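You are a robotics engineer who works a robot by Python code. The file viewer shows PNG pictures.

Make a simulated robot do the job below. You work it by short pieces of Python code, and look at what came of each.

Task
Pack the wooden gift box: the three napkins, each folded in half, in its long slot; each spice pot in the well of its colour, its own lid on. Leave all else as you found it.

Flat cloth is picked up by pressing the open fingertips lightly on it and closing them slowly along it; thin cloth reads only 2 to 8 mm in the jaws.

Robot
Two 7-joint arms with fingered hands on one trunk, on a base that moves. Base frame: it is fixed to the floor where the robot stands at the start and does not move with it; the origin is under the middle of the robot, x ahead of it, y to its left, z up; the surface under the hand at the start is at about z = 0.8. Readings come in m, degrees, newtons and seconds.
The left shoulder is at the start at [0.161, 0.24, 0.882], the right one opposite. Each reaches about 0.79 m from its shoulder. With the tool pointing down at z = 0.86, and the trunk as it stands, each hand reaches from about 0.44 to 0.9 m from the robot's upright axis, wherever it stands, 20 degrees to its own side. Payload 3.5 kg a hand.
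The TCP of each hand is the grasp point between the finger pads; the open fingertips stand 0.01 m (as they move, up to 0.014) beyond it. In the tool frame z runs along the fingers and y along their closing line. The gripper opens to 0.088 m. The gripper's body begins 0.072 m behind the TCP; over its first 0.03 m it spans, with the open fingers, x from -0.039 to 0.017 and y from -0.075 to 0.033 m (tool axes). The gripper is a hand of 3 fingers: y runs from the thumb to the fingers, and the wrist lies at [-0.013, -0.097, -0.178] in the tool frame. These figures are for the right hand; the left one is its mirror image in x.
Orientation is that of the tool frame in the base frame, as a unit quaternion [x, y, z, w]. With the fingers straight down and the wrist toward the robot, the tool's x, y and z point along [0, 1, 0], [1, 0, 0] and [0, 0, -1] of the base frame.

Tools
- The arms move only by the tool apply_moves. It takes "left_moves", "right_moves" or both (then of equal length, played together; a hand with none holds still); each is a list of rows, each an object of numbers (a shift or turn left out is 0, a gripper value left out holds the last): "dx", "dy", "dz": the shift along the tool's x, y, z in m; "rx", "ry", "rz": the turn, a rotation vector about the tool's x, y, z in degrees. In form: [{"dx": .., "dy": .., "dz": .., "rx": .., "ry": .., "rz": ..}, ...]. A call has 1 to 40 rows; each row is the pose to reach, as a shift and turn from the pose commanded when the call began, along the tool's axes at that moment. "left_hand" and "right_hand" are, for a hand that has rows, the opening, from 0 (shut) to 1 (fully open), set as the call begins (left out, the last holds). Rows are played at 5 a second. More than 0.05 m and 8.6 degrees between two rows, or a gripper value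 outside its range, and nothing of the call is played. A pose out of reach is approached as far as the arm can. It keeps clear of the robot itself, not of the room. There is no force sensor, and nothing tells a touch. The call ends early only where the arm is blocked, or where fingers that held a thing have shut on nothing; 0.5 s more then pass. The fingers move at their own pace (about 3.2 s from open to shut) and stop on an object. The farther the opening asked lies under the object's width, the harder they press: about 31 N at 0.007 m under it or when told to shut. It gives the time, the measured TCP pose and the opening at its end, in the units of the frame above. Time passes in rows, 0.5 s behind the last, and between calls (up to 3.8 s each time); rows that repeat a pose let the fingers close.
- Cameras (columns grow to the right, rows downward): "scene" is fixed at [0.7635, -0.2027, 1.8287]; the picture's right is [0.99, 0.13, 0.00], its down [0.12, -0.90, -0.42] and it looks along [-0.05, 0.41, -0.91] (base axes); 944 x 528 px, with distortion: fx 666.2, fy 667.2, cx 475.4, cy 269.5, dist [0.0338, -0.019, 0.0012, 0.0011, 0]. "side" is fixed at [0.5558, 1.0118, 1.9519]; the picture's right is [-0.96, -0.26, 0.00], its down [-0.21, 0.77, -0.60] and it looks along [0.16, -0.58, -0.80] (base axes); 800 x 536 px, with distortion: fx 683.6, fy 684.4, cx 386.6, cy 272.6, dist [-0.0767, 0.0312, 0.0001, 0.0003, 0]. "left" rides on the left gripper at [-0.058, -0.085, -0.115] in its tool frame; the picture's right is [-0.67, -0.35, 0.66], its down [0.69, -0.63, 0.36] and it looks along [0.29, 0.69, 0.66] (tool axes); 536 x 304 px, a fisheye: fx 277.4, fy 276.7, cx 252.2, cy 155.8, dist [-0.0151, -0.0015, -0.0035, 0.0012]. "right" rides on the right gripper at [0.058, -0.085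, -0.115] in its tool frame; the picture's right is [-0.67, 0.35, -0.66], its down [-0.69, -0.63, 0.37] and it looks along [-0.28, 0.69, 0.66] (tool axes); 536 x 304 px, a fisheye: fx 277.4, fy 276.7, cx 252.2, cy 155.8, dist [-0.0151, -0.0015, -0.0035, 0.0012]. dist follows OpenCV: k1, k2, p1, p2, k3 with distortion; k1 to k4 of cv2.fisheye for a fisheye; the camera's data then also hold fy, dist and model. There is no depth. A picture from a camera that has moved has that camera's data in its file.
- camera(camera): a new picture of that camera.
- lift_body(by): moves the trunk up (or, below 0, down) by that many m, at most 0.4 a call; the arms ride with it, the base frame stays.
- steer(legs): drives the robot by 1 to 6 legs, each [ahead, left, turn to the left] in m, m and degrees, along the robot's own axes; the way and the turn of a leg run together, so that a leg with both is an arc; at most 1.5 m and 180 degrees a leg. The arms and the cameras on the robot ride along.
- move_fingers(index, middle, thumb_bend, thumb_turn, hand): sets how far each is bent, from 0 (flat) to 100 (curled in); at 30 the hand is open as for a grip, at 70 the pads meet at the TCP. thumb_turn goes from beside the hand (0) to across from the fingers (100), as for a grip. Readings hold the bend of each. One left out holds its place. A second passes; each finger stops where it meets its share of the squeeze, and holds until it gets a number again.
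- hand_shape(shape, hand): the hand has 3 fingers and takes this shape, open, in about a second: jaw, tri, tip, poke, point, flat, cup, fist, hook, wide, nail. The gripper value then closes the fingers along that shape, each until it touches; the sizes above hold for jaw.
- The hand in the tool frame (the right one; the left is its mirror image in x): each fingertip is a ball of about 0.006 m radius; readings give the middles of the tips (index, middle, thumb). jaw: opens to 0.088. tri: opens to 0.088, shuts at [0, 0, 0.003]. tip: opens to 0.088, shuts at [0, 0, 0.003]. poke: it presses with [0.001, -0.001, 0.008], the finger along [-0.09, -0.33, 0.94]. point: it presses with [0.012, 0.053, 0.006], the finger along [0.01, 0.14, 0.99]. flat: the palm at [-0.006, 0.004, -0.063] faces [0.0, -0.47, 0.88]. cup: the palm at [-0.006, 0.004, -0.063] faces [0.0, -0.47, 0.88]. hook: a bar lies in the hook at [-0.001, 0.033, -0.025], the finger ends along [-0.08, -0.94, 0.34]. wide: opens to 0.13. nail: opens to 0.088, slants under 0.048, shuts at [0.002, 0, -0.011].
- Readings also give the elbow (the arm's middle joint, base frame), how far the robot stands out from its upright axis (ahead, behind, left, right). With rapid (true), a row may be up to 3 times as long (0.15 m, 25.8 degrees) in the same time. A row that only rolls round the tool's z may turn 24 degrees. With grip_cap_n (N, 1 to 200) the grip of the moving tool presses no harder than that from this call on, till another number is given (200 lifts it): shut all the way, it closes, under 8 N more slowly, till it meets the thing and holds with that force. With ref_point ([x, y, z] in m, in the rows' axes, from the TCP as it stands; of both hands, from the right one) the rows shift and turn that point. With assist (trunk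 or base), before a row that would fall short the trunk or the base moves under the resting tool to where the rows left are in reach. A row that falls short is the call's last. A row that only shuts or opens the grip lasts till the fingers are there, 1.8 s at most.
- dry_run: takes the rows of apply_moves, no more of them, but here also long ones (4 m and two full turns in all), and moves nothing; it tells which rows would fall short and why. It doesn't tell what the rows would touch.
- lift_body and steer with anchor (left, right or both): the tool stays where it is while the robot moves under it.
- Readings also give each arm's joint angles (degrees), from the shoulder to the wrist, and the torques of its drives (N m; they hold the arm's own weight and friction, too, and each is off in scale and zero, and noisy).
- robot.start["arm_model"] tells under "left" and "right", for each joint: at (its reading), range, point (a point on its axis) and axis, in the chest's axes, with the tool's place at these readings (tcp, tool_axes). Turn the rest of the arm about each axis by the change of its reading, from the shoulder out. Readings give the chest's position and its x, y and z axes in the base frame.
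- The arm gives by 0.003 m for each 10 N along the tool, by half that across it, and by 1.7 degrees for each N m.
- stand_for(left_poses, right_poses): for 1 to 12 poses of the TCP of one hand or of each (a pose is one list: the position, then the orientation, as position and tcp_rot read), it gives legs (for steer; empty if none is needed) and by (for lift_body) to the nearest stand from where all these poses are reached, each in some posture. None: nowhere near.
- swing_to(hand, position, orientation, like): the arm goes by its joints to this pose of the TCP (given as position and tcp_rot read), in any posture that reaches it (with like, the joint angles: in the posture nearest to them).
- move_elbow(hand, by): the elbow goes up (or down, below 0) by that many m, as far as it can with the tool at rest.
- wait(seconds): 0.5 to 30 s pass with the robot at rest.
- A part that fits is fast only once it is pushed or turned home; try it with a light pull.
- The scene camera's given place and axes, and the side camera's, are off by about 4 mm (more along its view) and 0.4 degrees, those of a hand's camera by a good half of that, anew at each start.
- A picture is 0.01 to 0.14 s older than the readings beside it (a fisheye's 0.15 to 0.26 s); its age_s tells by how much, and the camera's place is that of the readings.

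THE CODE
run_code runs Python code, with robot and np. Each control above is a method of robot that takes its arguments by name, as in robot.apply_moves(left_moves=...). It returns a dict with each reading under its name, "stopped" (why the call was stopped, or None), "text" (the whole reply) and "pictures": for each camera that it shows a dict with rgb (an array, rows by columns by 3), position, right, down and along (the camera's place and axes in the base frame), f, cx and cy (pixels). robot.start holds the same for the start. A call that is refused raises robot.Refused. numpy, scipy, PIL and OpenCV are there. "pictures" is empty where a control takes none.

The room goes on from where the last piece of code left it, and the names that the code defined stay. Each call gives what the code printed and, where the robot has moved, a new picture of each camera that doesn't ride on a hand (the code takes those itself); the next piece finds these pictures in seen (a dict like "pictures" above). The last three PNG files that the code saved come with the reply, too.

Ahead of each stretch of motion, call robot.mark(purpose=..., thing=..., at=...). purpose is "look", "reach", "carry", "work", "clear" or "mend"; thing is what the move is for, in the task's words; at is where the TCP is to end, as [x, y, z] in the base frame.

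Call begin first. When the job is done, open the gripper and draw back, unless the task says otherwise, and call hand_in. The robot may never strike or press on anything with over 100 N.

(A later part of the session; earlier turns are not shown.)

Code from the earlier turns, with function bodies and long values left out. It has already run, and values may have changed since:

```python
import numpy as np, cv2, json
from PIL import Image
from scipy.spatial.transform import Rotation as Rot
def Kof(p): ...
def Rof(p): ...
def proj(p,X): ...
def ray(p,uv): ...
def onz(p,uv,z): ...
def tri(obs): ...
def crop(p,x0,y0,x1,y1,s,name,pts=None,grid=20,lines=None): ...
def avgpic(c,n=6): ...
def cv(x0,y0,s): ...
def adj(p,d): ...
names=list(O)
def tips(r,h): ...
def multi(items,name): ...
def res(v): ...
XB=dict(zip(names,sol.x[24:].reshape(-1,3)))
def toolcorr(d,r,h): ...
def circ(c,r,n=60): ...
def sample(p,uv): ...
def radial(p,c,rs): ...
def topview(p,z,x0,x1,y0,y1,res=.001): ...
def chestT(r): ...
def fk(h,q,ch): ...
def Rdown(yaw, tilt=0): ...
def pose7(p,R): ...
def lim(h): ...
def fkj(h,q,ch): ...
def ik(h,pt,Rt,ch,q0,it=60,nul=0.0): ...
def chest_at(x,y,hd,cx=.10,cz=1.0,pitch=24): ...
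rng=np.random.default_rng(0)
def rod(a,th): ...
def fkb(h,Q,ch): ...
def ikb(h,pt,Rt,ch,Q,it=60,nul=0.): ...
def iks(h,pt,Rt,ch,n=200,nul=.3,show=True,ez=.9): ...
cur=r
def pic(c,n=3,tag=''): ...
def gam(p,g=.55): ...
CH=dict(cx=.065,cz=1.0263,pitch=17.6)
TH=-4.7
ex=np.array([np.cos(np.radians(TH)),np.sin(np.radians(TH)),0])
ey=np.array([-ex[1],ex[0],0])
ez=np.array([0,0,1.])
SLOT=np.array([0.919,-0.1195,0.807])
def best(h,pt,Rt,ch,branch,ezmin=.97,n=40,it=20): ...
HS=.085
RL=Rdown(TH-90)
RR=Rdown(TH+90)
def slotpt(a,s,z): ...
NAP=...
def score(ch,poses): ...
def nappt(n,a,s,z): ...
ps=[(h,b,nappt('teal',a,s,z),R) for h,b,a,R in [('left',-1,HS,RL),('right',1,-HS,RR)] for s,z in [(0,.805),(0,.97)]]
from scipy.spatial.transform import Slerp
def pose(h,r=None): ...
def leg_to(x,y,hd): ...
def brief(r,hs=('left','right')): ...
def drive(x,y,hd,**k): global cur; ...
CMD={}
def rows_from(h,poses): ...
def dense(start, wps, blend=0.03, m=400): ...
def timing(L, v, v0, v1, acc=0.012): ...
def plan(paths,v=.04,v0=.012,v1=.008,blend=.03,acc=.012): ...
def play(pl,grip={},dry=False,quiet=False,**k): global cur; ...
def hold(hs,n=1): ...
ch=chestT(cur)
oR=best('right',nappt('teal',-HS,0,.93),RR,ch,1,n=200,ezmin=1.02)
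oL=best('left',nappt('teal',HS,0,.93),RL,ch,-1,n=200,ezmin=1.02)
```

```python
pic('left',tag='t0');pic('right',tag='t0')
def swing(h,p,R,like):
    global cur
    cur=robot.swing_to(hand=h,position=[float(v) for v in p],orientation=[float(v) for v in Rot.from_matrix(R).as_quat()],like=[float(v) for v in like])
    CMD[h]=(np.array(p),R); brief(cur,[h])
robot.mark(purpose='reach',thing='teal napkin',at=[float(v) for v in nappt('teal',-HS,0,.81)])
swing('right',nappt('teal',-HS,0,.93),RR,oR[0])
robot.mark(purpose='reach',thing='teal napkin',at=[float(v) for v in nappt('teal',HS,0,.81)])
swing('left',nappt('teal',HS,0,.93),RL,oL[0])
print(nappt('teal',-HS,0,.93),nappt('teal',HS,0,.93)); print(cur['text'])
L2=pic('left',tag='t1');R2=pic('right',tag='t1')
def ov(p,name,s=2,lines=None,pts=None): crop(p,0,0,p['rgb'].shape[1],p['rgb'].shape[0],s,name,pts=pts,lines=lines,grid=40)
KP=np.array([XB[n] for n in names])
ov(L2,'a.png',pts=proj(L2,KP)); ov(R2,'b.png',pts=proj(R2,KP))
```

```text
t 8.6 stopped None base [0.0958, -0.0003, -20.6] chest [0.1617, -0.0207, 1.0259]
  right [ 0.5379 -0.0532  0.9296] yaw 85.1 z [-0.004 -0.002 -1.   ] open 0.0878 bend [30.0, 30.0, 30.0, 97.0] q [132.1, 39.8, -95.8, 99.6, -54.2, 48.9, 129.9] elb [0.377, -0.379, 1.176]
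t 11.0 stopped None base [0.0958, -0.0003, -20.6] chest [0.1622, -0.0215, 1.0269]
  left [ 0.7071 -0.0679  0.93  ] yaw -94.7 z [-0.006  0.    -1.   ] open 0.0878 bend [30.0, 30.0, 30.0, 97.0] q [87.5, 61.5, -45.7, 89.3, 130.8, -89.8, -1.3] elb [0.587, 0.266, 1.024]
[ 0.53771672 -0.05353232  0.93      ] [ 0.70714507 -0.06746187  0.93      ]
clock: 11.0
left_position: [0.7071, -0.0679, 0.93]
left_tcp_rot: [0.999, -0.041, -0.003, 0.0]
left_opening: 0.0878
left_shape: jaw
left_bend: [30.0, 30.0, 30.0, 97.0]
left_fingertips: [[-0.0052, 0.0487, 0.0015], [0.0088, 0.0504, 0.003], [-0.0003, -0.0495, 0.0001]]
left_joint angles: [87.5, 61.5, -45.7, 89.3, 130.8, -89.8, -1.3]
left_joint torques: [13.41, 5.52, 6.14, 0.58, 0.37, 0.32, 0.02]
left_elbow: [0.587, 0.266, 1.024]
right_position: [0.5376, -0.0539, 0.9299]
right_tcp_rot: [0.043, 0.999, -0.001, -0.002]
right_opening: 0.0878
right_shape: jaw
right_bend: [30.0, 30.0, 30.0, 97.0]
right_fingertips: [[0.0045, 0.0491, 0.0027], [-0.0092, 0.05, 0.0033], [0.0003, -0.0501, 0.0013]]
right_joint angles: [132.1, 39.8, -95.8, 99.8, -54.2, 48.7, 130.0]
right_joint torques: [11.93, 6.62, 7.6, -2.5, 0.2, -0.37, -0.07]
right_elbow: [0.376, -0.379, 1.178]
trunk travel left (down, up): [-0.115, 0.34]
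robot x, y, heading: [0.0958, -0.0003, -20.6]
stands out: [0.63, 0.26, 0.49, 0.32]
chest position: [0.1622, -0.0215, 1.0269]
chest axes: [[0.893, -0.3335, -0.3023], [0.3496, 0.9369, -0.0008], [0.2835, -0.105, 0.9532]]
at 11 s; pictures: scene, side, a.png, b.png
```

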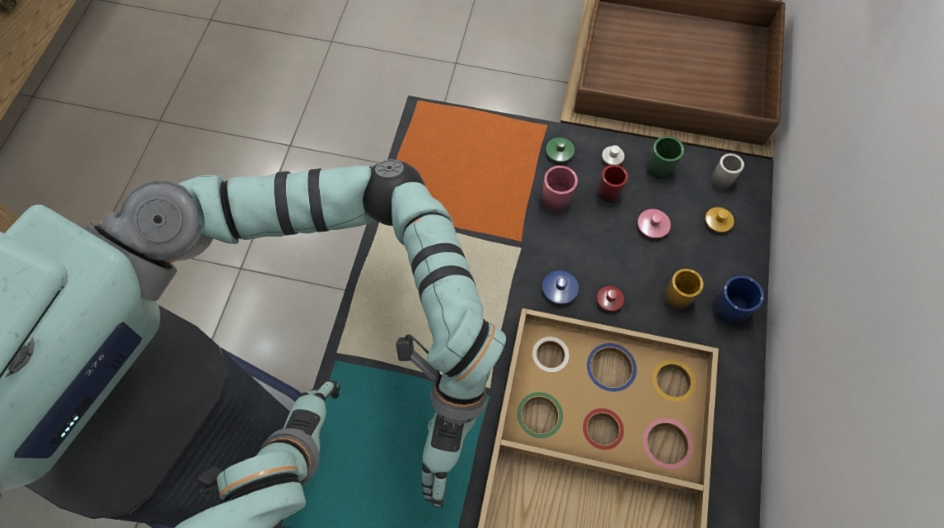

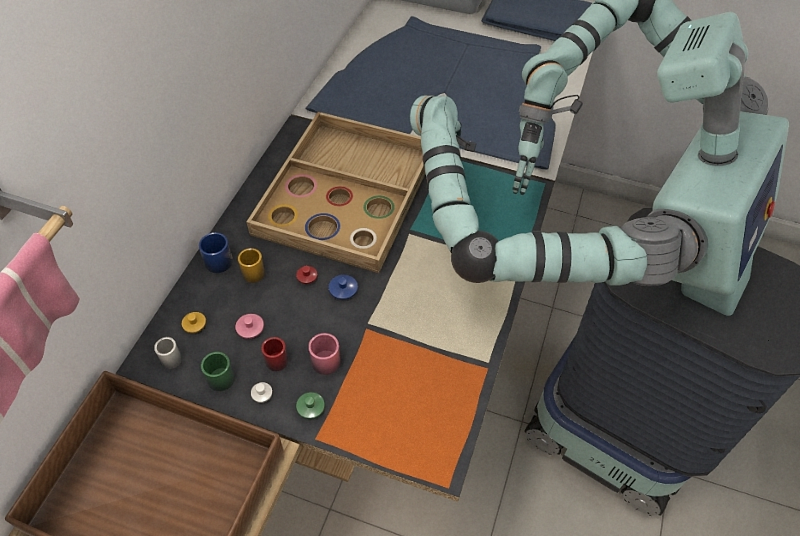

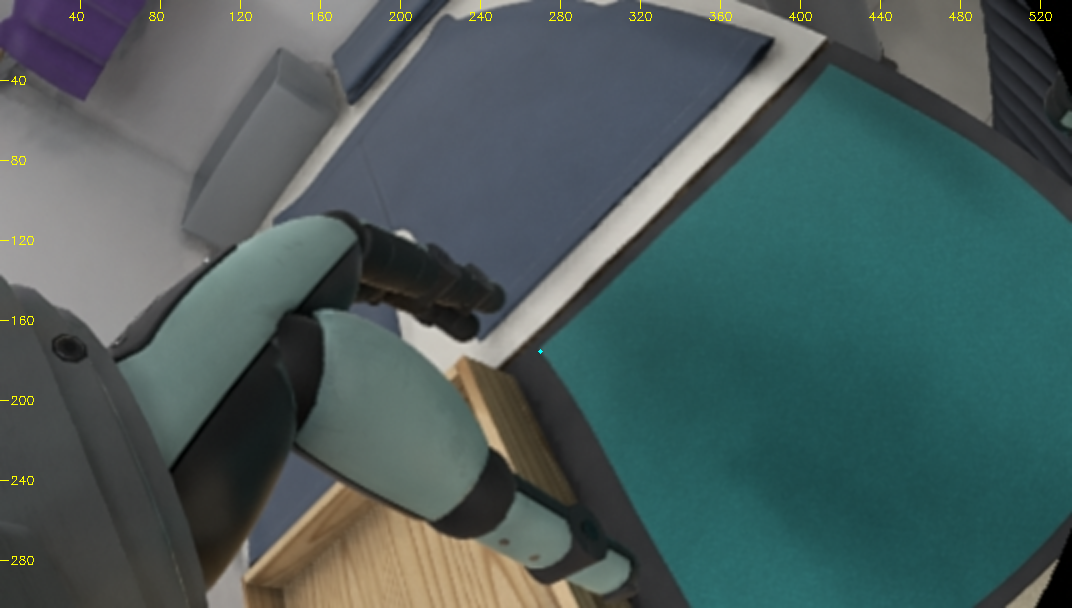

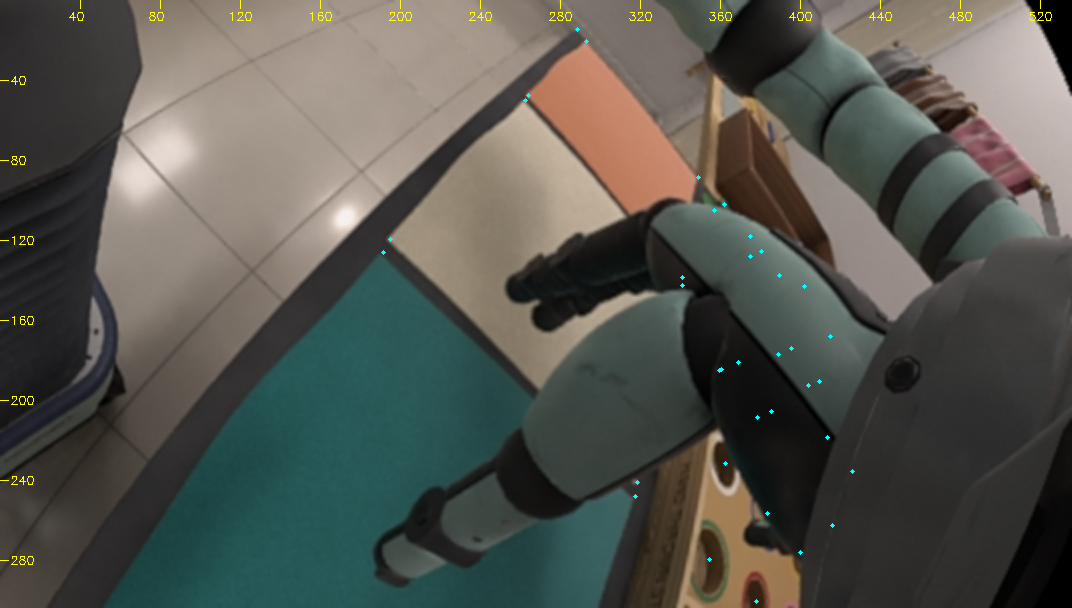

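```python
robot.mark(purpose='reach',thing='teal napkin',at=[float(v) for v in nappt('teal',0,0,.81)])
play(plan({'left':[(nappt('teal',HS,0,.818),RL)],'right':[(nappt('teal',-HS,0,.818),RR)]},v=.025),grip={'left':.68,'right':.68})
for h in ['left','right']: print(cur[h+'_fingertips'],tips(cur,h).round(4),cur[h+'_joint torques'])
L2=pic('left',tag='t2');R2=pic('right',tag='t2')
ov(L2,'a.png',pts=proj(L2,KP)); ov(R2,'b.png',pts=proj(R2,KP))
```

```text
t 12.8 stopped None base [0.0958, -0.0003, -20.6] chest [0.1624, -0.0214, 1.0269]
  left [ 0.7073 -0.0671  0.8187] yaw -94.6 z [-0.006  0.    -1.   ] open 0.062 bend [42.0, 43.0, 42.0, 99.0] q [74.3, 57.9, -45.7, 90.8, 118.7, -79.3, -9.8] elb [0.577, 0.273, 0.962]
  right [ 0.5375 -0.054   0.8176] yaw 85.1 z [-0.004 -0.002 -1.   ] open 0.062 bend [43.0, 43.0, 41.0, 99.0] q [123.0, 34.1, -103.3, 100.9, -58.9, 34.5, 133.1] elb [0.403, -0.372, 1.124]
[[-0.0054, 0.0357, 0.0048], [0.0092, 0.035, 0.0034], [0.0, -0.0364, 0.003]] [[ 0.699  -0.1023  0.8139]
 [ 0.7137 -0.1027  0.8153]
 [ 0.7102 -0.0308  0.8157]] [13.57, 6.3, 6.07, 1.47, 0.39, 0.29, 0.02]
[[0.005, 0.0352, 0.0043], [-0.0094, 0.036, 0.0022], [0.0, -0.0363, 0.0028]] [[ 0.5355 -0.0185  0.8132]
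 [ 0.5499 -0.0189  0.8153]
 [ 0.5344 -0.0902  0.8149]] [12.74, 5.71, 7.52, -1.79, 0.15, -0.46, -0.01]
at 13 s; pictures: scene, side, a.png, b.png
```

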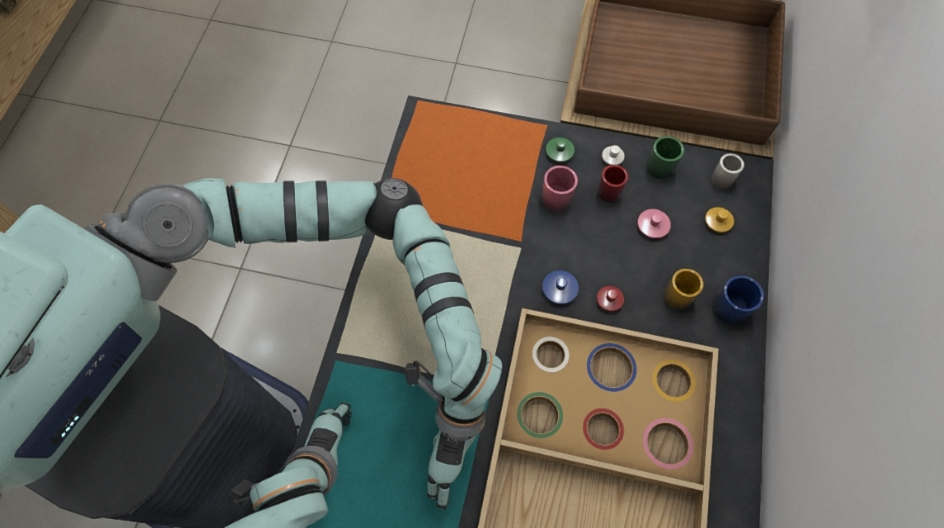

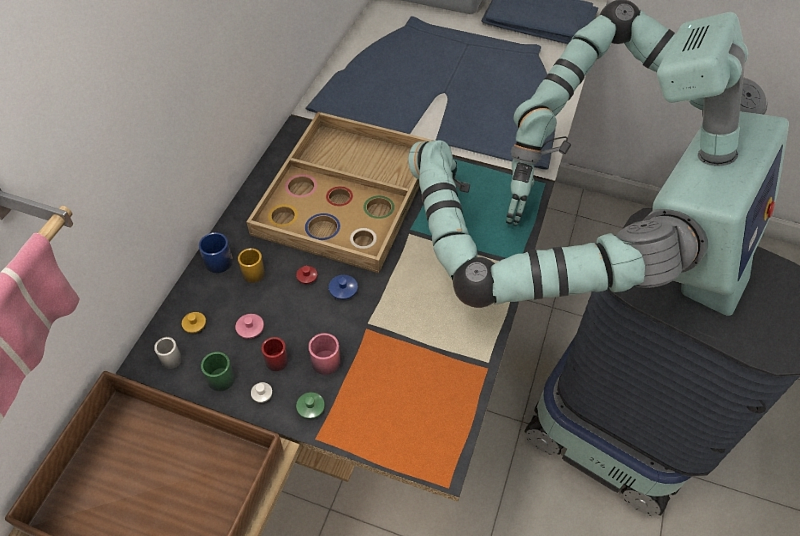

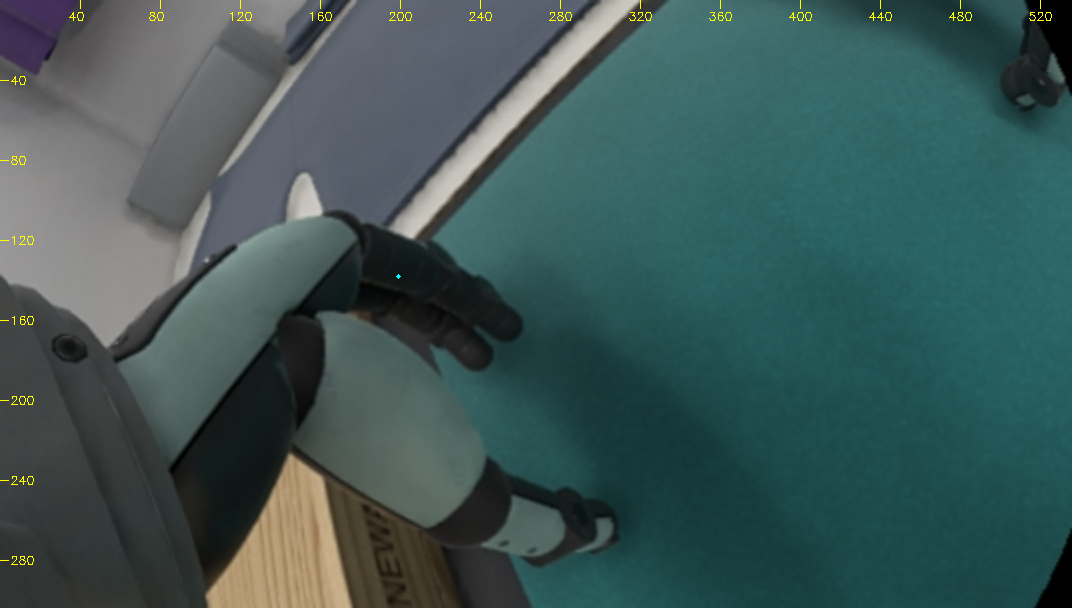

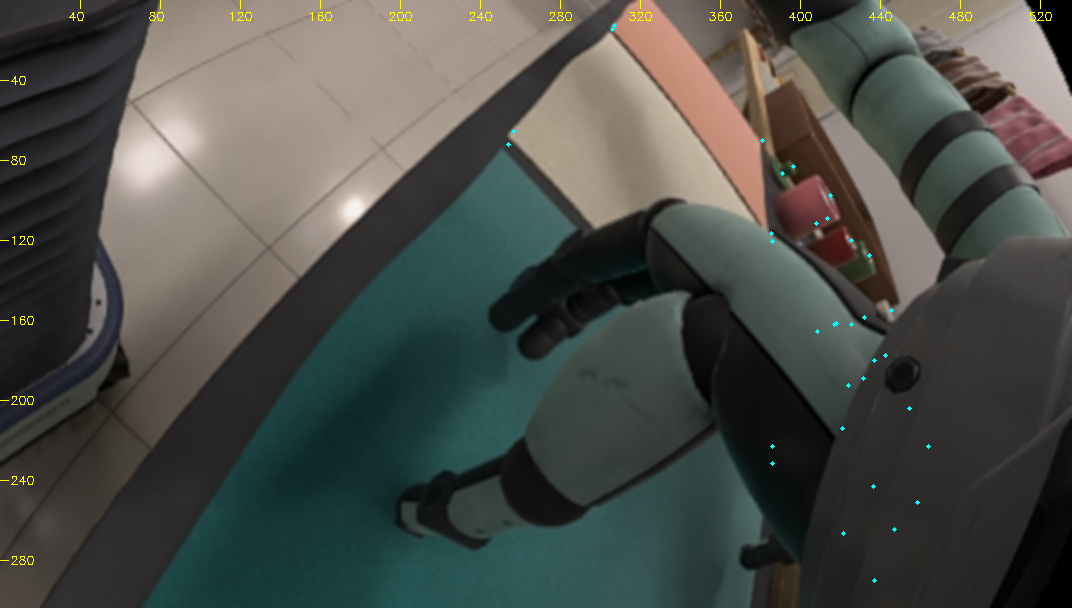

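```python
robot.mark(purpose='work',thing='teal napkin',at=[float(v) for v in nappt('teal',0,0,.809)])
play(plan({'left':[(nappt('teal',HS,0,.8085),RL)],'right':[(nappt('teal',-HS,0,.809),RR)]},v=.004,v0=.004,v1=.003))
for h in ['left','right']: print(cur[h+'_fingertips'],tips(cur,h).round(4),cur[h+'_joint torques'])
```

```text
t 13.9 stopped None base [0.0958, -0.0003, -20.6] chest [0.1615, -0.0212, 1.0272]
  left [ 0.7071 -0.0674  0.8098] yaw -94.6 z [-0.004 -0.002 -1.   ] open 0.062 bend [42.0, 43.0, 42.0, 99.0] q [73.3, 57.3, -45.7, 90.4, 117.7, -78.4, -10.7] elb [0.576, 0.273, 0.957]
  right [ 0.5374 -0.0536  0.8099] yaw 85.1 z [-0.002  0.    -1.   ] open 0.0614 bend [43.0, 43.0, 42.0, 99.0] q [122.1, 33.6, -103.8, 100.5, -59.2, 33.6, 133.0] elb [0.405, -0.371, 1.118]
[[-0.0054, 0.0357, 0.0048], [0.009, 0.0365, 0.0035], [0.0, -0.0364, 0.003]] [[ 0.6988 -0.1026  0.8051]
 [ 0.7131 -0.1045  0.8063]
 [ 0.71   -0.0311  0.8067]] [12.05, 5.06, 5.04, 1.11, 0.41, 0.01, -0.04]
[[0.005, 0.0352, 0.0043], [-0.0094, 0.036, 0.0022], [0.0, -0.0363, 0.0028]] [[ 0.5354 -0.0181  0.8056]
 [ 0.5499 -0.0185  0.8077]
 [ 0.5343 -0.0898  0.8071]] [11.12, 5.74, 5.73, -1.96, -0.06, -0.05, -0.13]
at 14 s; pictures: scene, side
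```

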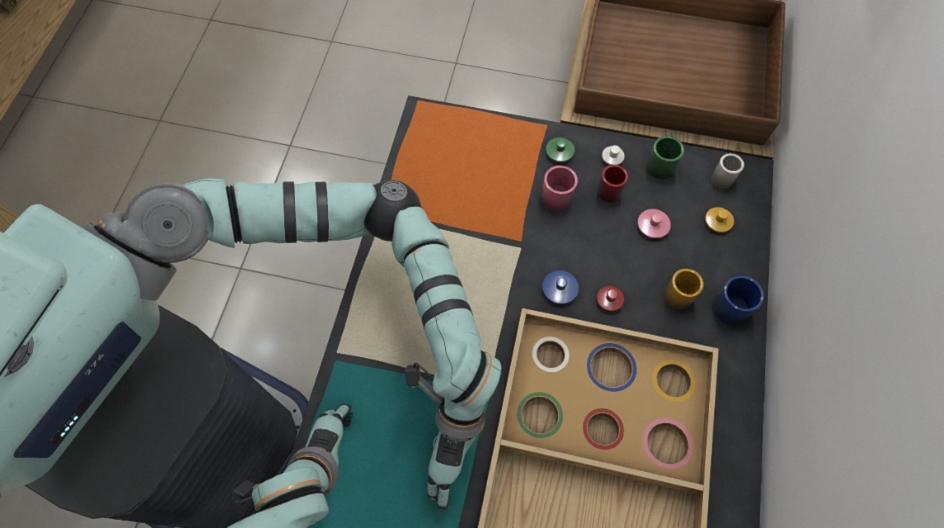

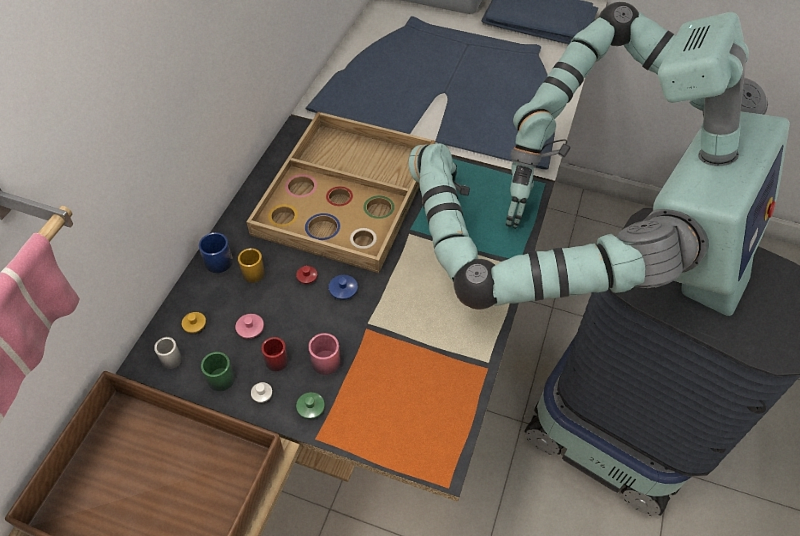

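```python
RLp=Rdown(TH-90,1.2); RRp=Rdown(TH+90,1.2)
play(plan({'left':[(nappt('teal',HS,0,.807),RLp)],'right':[(nappt('teal',-HS,0,.8075),RRp)]},v=.004,v0=.004,v1=.004))
for h in ['left','right']: print(cur[h+'_fingertips'],tips(cur,h).round(4),cur[h+'_joint torques'])
play(hold(['left','right'],3),grip={'left':0,'right':0})
for h in ['left','right']: print(cur[h+'_fingertips'],tips(cur,h).round(4),cur[h+'_joint torques'])
L2=pic('left',tag='x');R2=pic('right',tag='x')
ov(L2,'a.png'); ov(R2,'b.png')
```

```text
t 15.7 stopped stopped in row 2 (left hand): the held thing left the tool; the commanded pose is now the measured one base [0.0958, -0.0003, -20.6] chest [0.1623, -0.0215, 1.0266]
  left [ 0.7079 -0.0683  0.8095] yaw -94.7 z [-0.001 -0.02  -1.   ] open 0.0627 bend [43.0, 43.0, 38.0, 99.0] q [72.6, 57.4, -45.0, 90.7, 117.6, -77.6, -11.6] elb [0.575, 0.275, 0.954]
  right [ 0.5379 -0.0528  0.8096] yaw 85.2 z [-0.001  0.012 -1.   ] open 0.0637 bend [43.0, 43.0, 39.0, 98.0] q [121.7, 33.8, -103.4, 100.7, -59.1, 33.2, 132.8] elb [0.405, -0.373, 1.116]
[[-0.0054, 0.0366, 0.0031], [0.009, 0.0365, 0.0035], [-0.0006, -0.0435, 0.0024]] [[ 0.6995 -0.1044  0.8071]
 [ 0.7139 -0.1055  0.8067]
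 [ 0.7109 -0.025   0.8062]] [12.59, 6.09, 6.22, 1.46, 0.42, 0.36, -0.04]
[[0.005, 0.0359, 0.0041], [-0.0094, 0.036, 0.0022], [0.0007, -0.0435, 0.0011]] [[ 0.5359 -0.0166  0.8059]
 [ 0.5503 -0.0177  0.8078]
 [ 0.5335 -0.0961  0.808 ]] [12.04, 6.68, 7.41, -1.81, 0.08, -0.48, 0.01]
t 21.2 stopped None base [0.0958, -0.0003, -20.6] chest [0.1622, -0.0214, 1.0269]
  left [ 0.7077 -0.0683  0.8096] yaw -94.7 z [-0.001 -0.022 -1.   ] open 0.0 bend [73.0, 73.0, 70.0, 100.0] q [72.6, 57.4, -45.0, 90.8, 117.6, -77.5, -11.6] elb [0.575, 0.275, 0.954]
  right [ 0.538  -0.052   0.8097] yaw 85.2 z [-0.001  0.012 -1.   ] open 0.0587 bend [43.0, 43.0, 45.0, 99.0] q [121.7, 33.7, -103.5, 100.6, -59.1, 33.1, 132.9] elb [0.405, -0.372, 1.116]
[[-0.0042, -0.0049, 0.0011], [0.0092, -0.0037, 0.0024], [0.0013, -0.002, -0.0002]] [[ 0.7039 -0.0631  0.8084]
 [ 0.7172 -0.0654  0.8071]
 [ 0.7092 -0.0664  0.8098]] [13.01, 5.85, 5.84, 1.3, 0.37, 0.27, -0.01]
[[0.005, 0.0359, 0.0041], [-0.0094, 0.036, 0.0022], [-0.0005, -0.0366, 0.0024]] [[ 0.536  -0.0158  0.806 ]
 [ 0.5504 -0.0169  0.8079]
 [ 0.5354 -0.0885  0.8069]] [12.41, 5.91, 7.5, -1.85, 0.16, -0.43, -0.05]
at 21 s; pictures: scene, side, a.png, b.png
```

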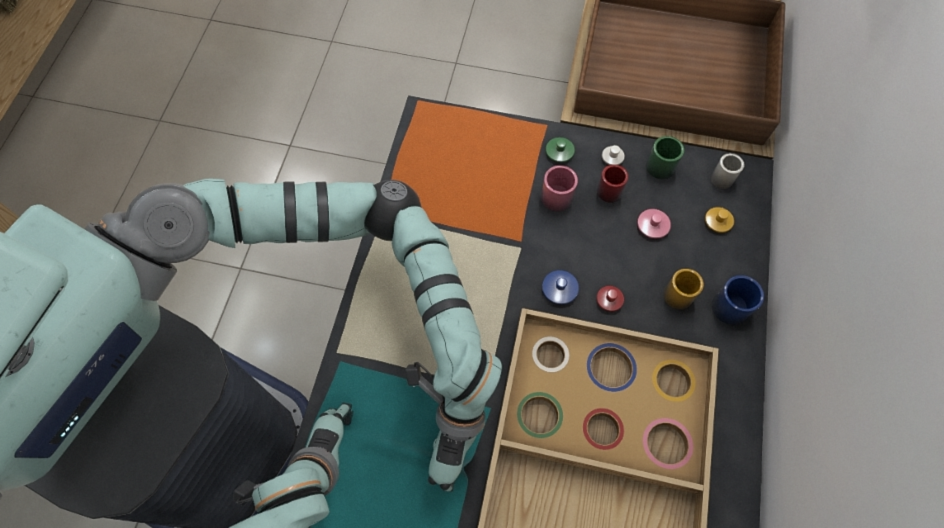

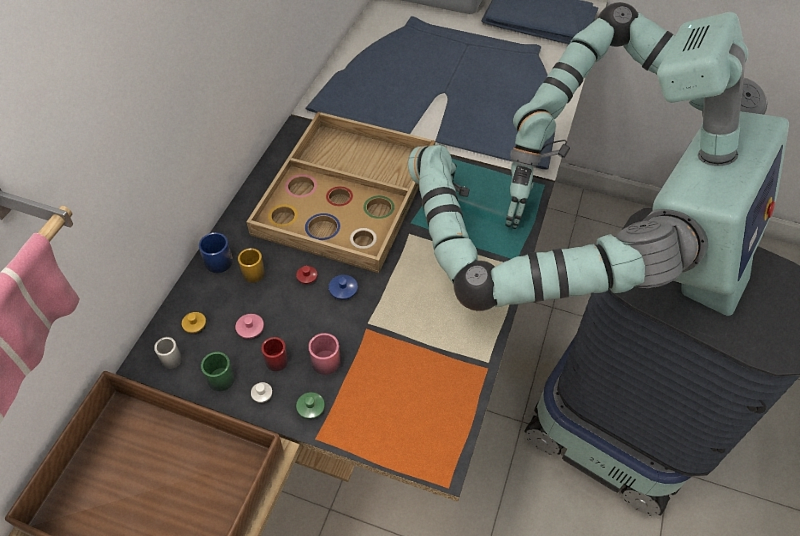

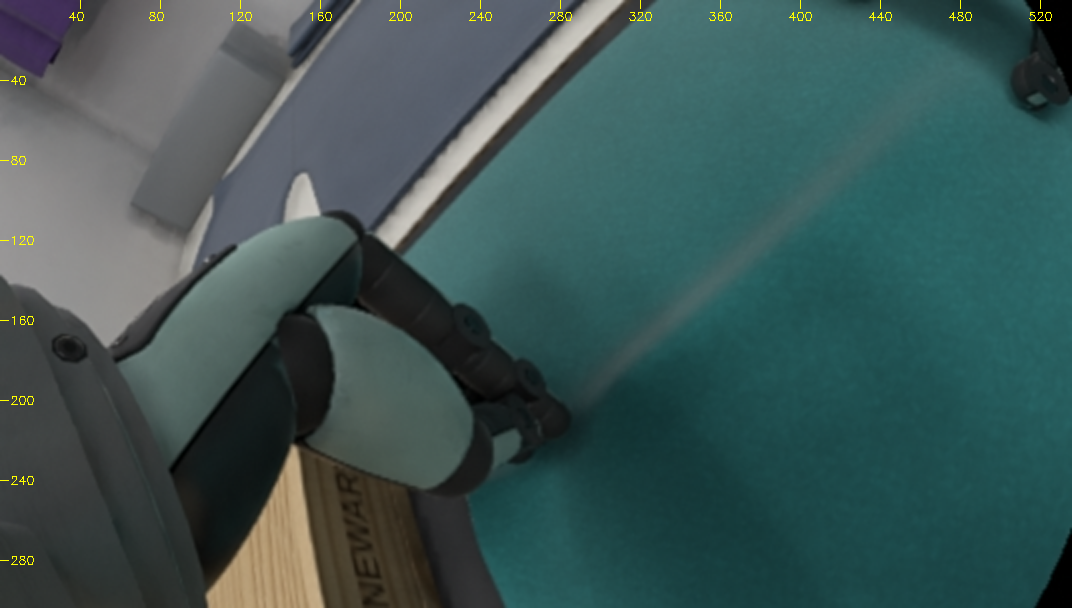

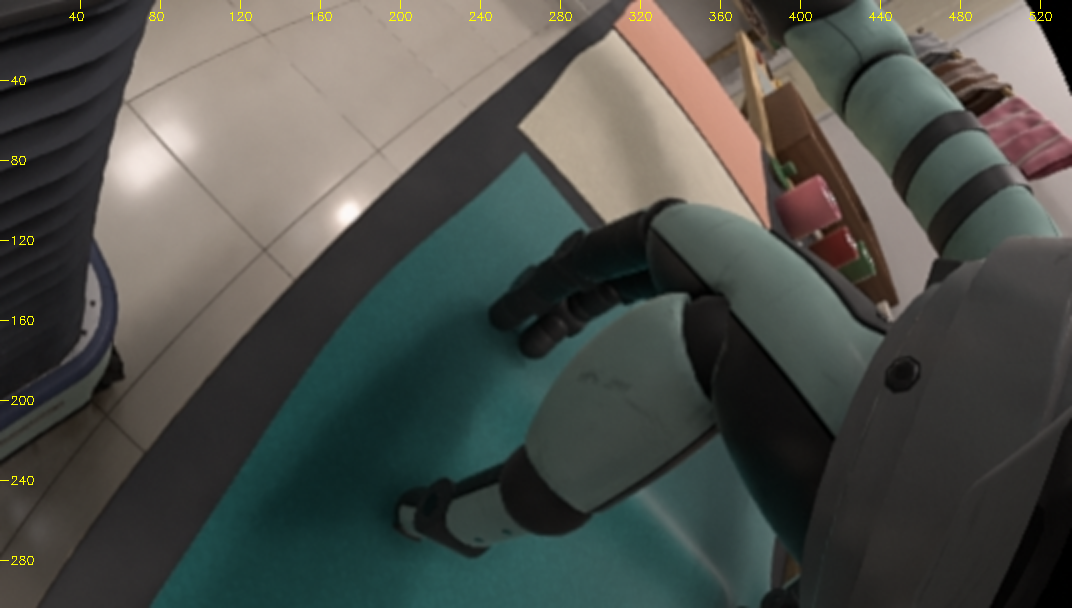

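```python
print(cur['text'])
S2=pic('scene');D2=pic('side')
multi([(gam(S2,.7),270,340,510,528,4),(gam(D2,.7),400,140,560,280,4)],'a.png')
crop(gam(L2,.6),170,100,400,304,5,'b.png')
crop(gam(R2,.6),170,60,420,304,4,'c.png')
```

```text
clock: 21.2
left_position: [0.7077, -0.0683, 0.8096]
left_tcp_rot: [0.999, -0.041, 0.0, 0.011]
left_opening: 0.0
left_shape: jaw
left_bend: [73.0, 73.0, 70.0, 100.0]
left_fingertips: [[-0.0042, -0.0049, 0.0011], [0.0092, -0.0037, 0.0024], [0.0013, -0.002, -0.0002]]
left_joint angles: [72.6, 57.4, -45.0, 90.8, 117.6, -77.5, -11.6]
left_joint torques: [13.01, 5.85, 5.84, 1.3, 0.37, 0.27, -0.01]
left_elbow: [0.575, 0.275, 0.954]
right_position: [0.538, -0.052, 0.8097]
right_tcp_rot: [0.042, 0.999, 0.006, -0.001]
right_opening: 0.0587
right_shape: jaw
right_bend: [43.0, 43.0, 45.0, 99.0]
right_fingertips: [[0.005, 0.0359, 0.0041], [-0.0094, 0.036, 0.0022], [-0.0005, -0.0366, 0.0024]]
right_joint angles: [121.7, 33.7, -103.5, 100.6, -59.1, 33.1, 132.9]
right_joint torques: [12.41, 5.91, 7.5, -1.85, 0.16, -0.43, -0.05]
right_elbow: [0.405, -0.372, 1.116]
left joints allow a turn about the tool's z of: [70.0, -120.0]
right joints allow a turn about the tool's z of: [20.0, -90.0]
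trunk travel left (down, up): [-0.115, 0.339]
robot x, y, heading: [0.0958, -0.0003, -20.6]
stands out: [0.63, 0.26, 0.5, 0.31]
chest position: [0.1622, -0.0214, 1.0269]
chest axes: [[0.893, -0.3334, -0.3024], [0.3495, 0.9369, -0.001], [0.2836, -0.1048, 0.9532]]
at 24 s; pictures: a.png, b.png, c.png
```

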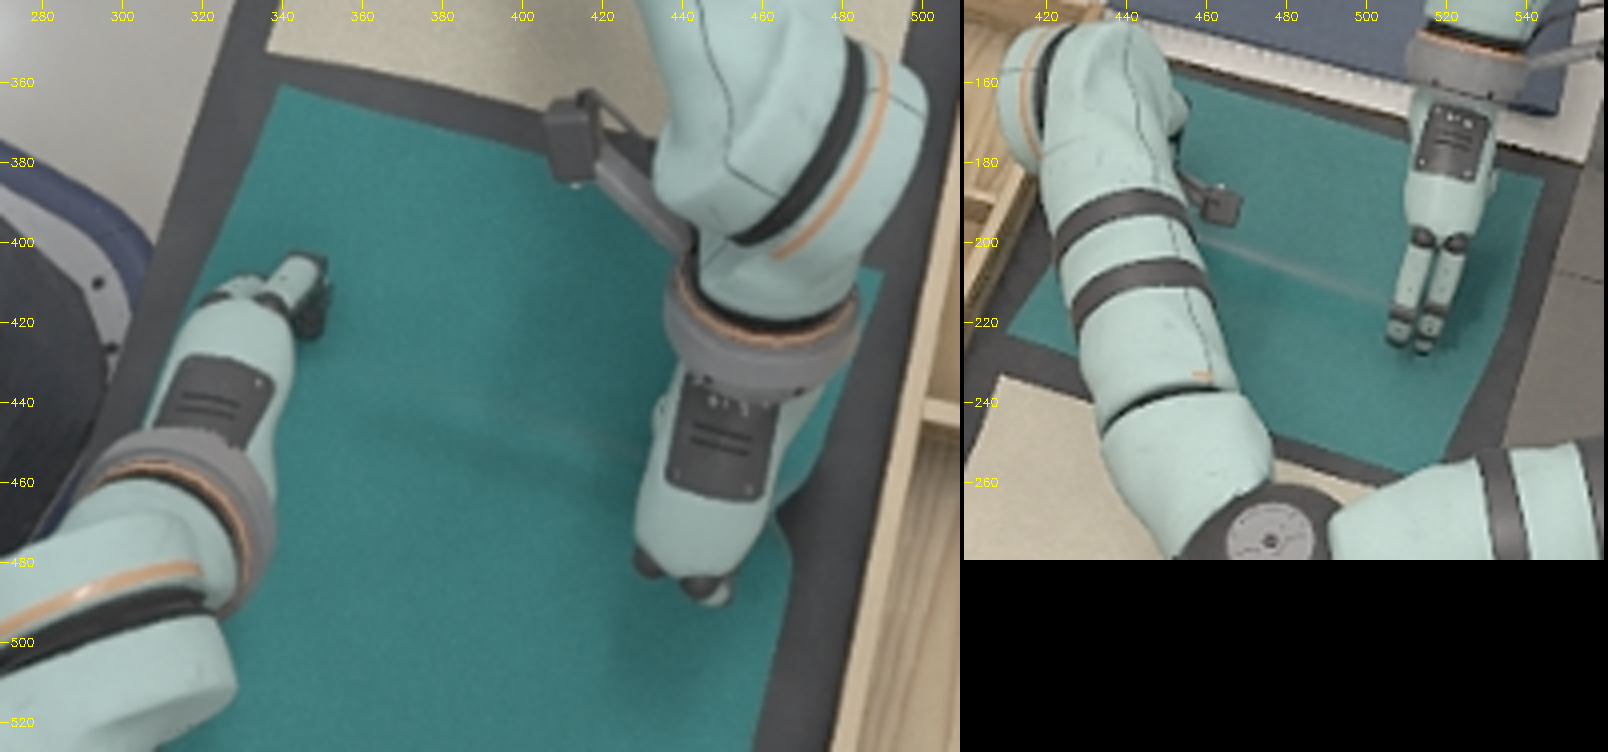

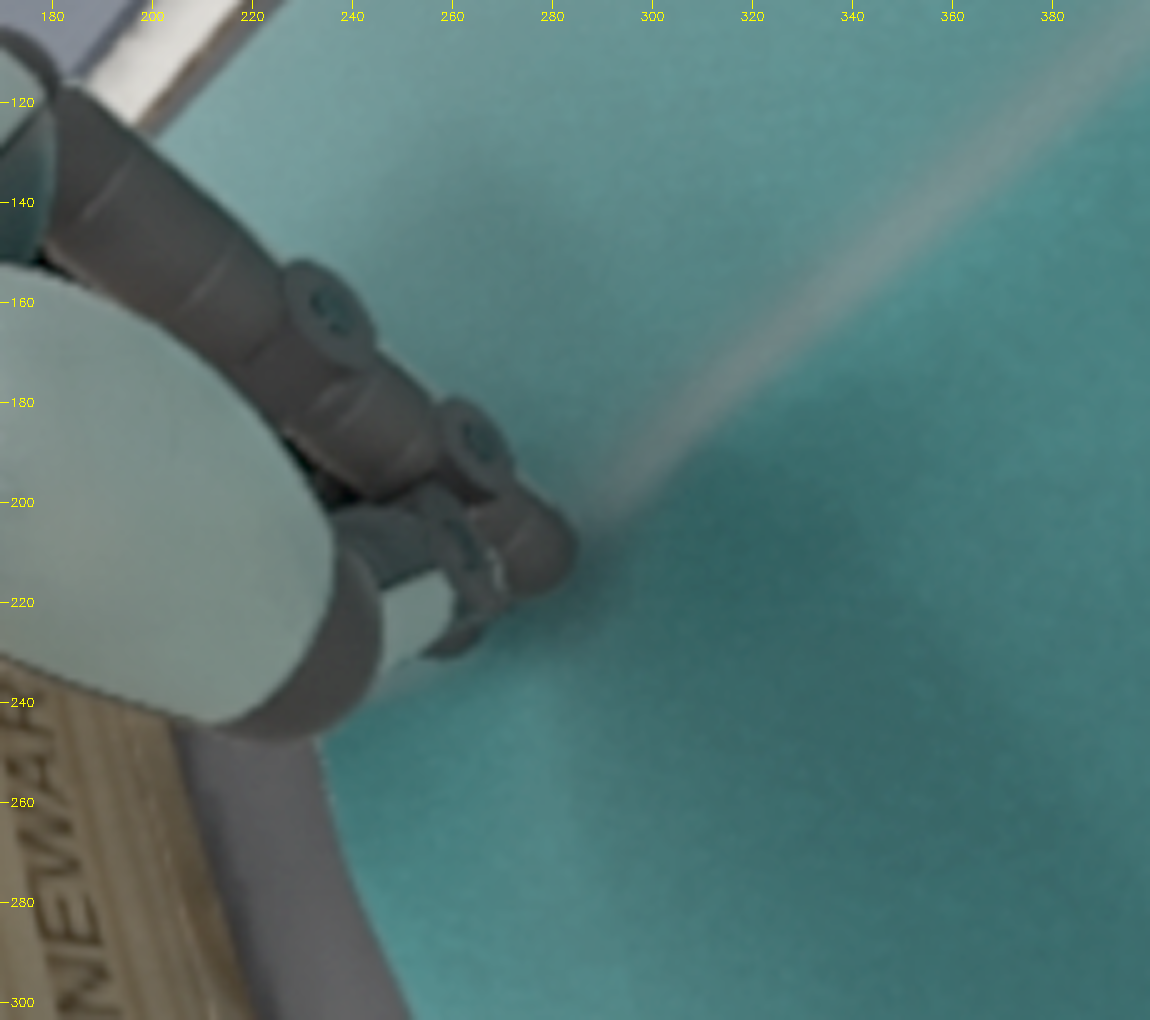

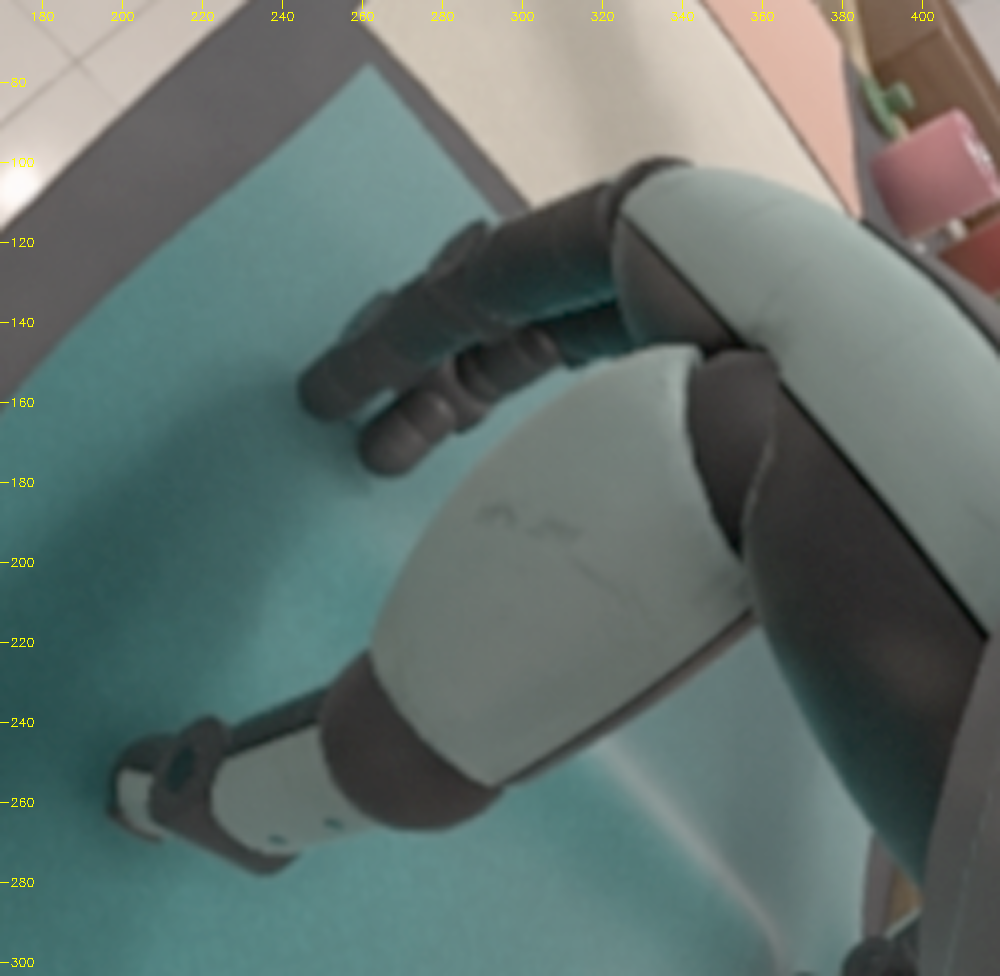

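```python
def loc(X,n='teal'):
    d=np.atleast_2d(X)-NAP[n]*[1,1,0]; return np.c_[d@ex,d@ey,d[:,2]].round(4)
def plane(p,a,b):
    n=np.cross(*ray(p,[a,b])); n/=np.linalg.norm(n); return n,n@p['position']
nL,dL=plane(L2,(295,195),(390,115)); nD,dD=plane(D2,(462,200.5),(500,212.5)); nR,dR=plane(R2,(325,251),(360,287))
for a in [-.04,0,.04,.07]:
    A=np.array([nL,nR,ex]); b=np.array([dL,dR,(NAP['teal']+a*ex)@ex]); X=np.linalg.solve(A,b)
    A=np.array([nL,nD,ex]); b=np.array([dL,dD,(NAP['teal']+a*ex)@ex]); X2=np.linalg.solve(A,b)
    print(loc(X),loc(X2))
print('edge scene',loc(onz(S2,[(339.7,360.7),(405,376),(490,407),(474,456),(463,467),(467.5,478),(457,527)],.801)))
print('edge side',loc(onz(D2,[(409.7,222.7),(519,259.5),(544,185),(535,225),(457,160),(500,171.5)],.801)))
print('tips',loc(tips(cur,'left')),loc(tips(cur,'right')))
Image.fromarray(np.hstack([topview(gam(L2,.7),.801,.46,.80,-.24,.10,.0005),topview(gam(S2,.7),.801,.46,.80,-.24,.10,.0005)])).save('a.png')
```

```text
[[-0.04    0.0159  0.8125]] [[-0.04    0.0161  0.8127]]
[[-0.      0.0131  0.813 ]] [[-0.      0.0109  0.8098]]
[[0.04   0.0103 0.8135]] [[0.04   0.0058 0.8068]]
[[0.07   0.0082 0.8138]] [[0.07   0.002  0.8046]]
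edge scene [[-0.1176  0.1274  0.801 ]
 [-0.0101  0.1253  0.801 ]
 [ 0.1303  0.1058  0.801 ]
 [ 0.1217  0.0291  0.801 ]
 [ 0.1091  0.0103  0.801 ]
 [ 0.119  -0.0035  0.801 ]
 [ 0.1187 -0.0719  0.801 ]]
edge side [[ 0.1324  0.1054  0.801 ]
 [-0.1211  0.1229  0.801 ]
 [-0.1256 -0.1142  0.801 ]
 [-0.1323  0.015   0.801 ]
 [ 0.0897 -0.1231  0.801 ]
 [-0.0175 -0.1213  0.801 ]]
tips [[0.0814 0.0041 0.8084]
 [0.0948 0.0029 0.8071]
 [0.0869 0.0012 0.8098]] [[-0.0898  0.0375  0.806 ]
 [-0.0754  0.0376  0.8079]
 [-0.0844 -0.035   0.8069]]
at 24 s; pictures: a.png
```

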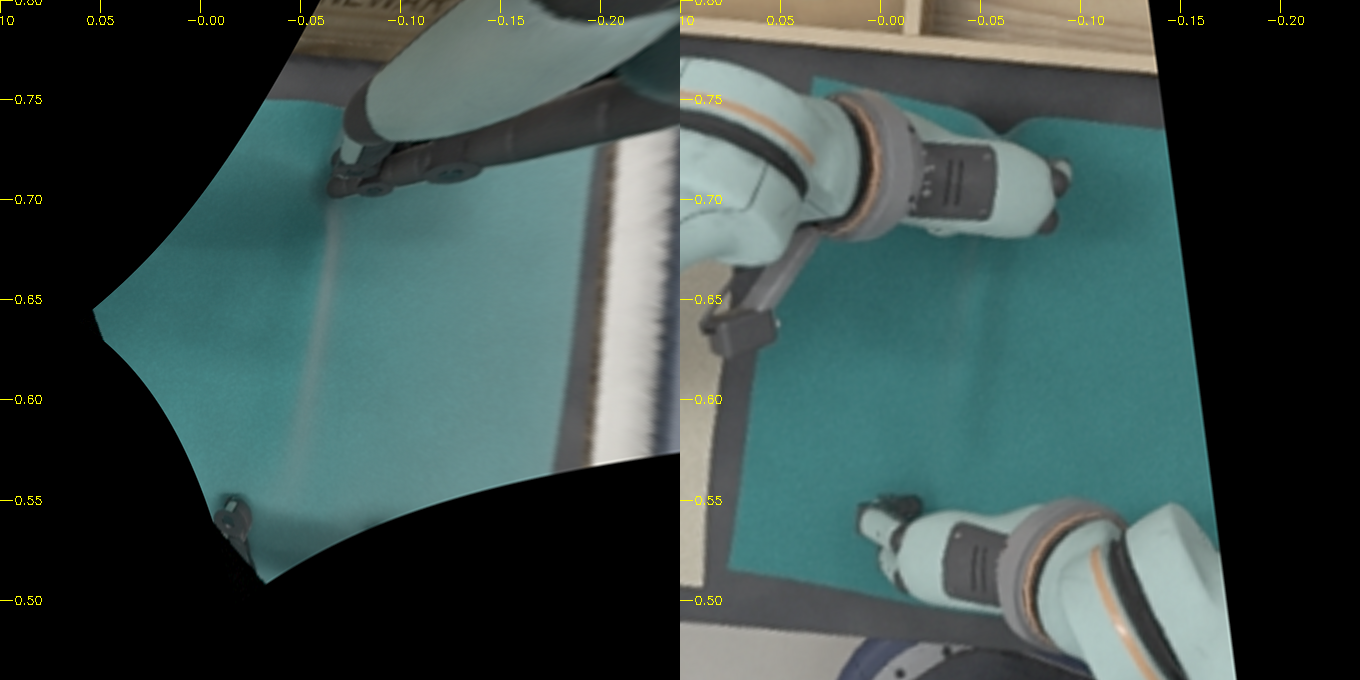

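```python
robot.mark(purpose='mend',thing='teal napkin',at=[float(v) for v in nappt('teal',HS,0,.835)])
CMD.clear()
play(plan({'left':[(nappt('teal',HS,0,.835),RL)]},v=.008,v0=.005,v1=.005))
for h in ['left','right']: print(cur[h+'_fingertips'],cur[h+'_opening'],cur[h+'_joint torques'])
L2=pic('left',tag='x');R2=pic('right',tag='x')
ov(gam(L2,.7),'a.png'); ov(gam(R2,.7),'b.png')
```

```text
t 24.9 stopped None base [0.0958, -0.0003, -20.6] chest [0.162, -0.0213, 1.0269]
  left [ 0.7069 -0.0673  0.8347] yaw -94.7 z [ 0.     0.002 -1.   ] open 0.0 bend [72.0, 72.0, 69.0, 100.0] q [75.9, 58.6, -45.5, 91.3, 120.0, -80.6, -8.4] elb [0.579, 0.273, 0.97]
[[-0.0076, -0.0032, 0.0012], [0.0102, 0.0, 0.0014], [0.0018, -0.001, -0.0009]] 0.0 [12.77, 5.79, 6.1, 1.0, 0.37, 0.32, -0.02]
[[0.005, 0.0359, 0.0041], [-0.0094, 0.036, 0.0022], [-0.0004, -0.0369, 0.0031]] 0.0624 [12.4, 5.75, 6.88, -1.75, 0.05, -0.46, -0.04]
at 25 s; pictures: scene, side, a.png, b.png
```

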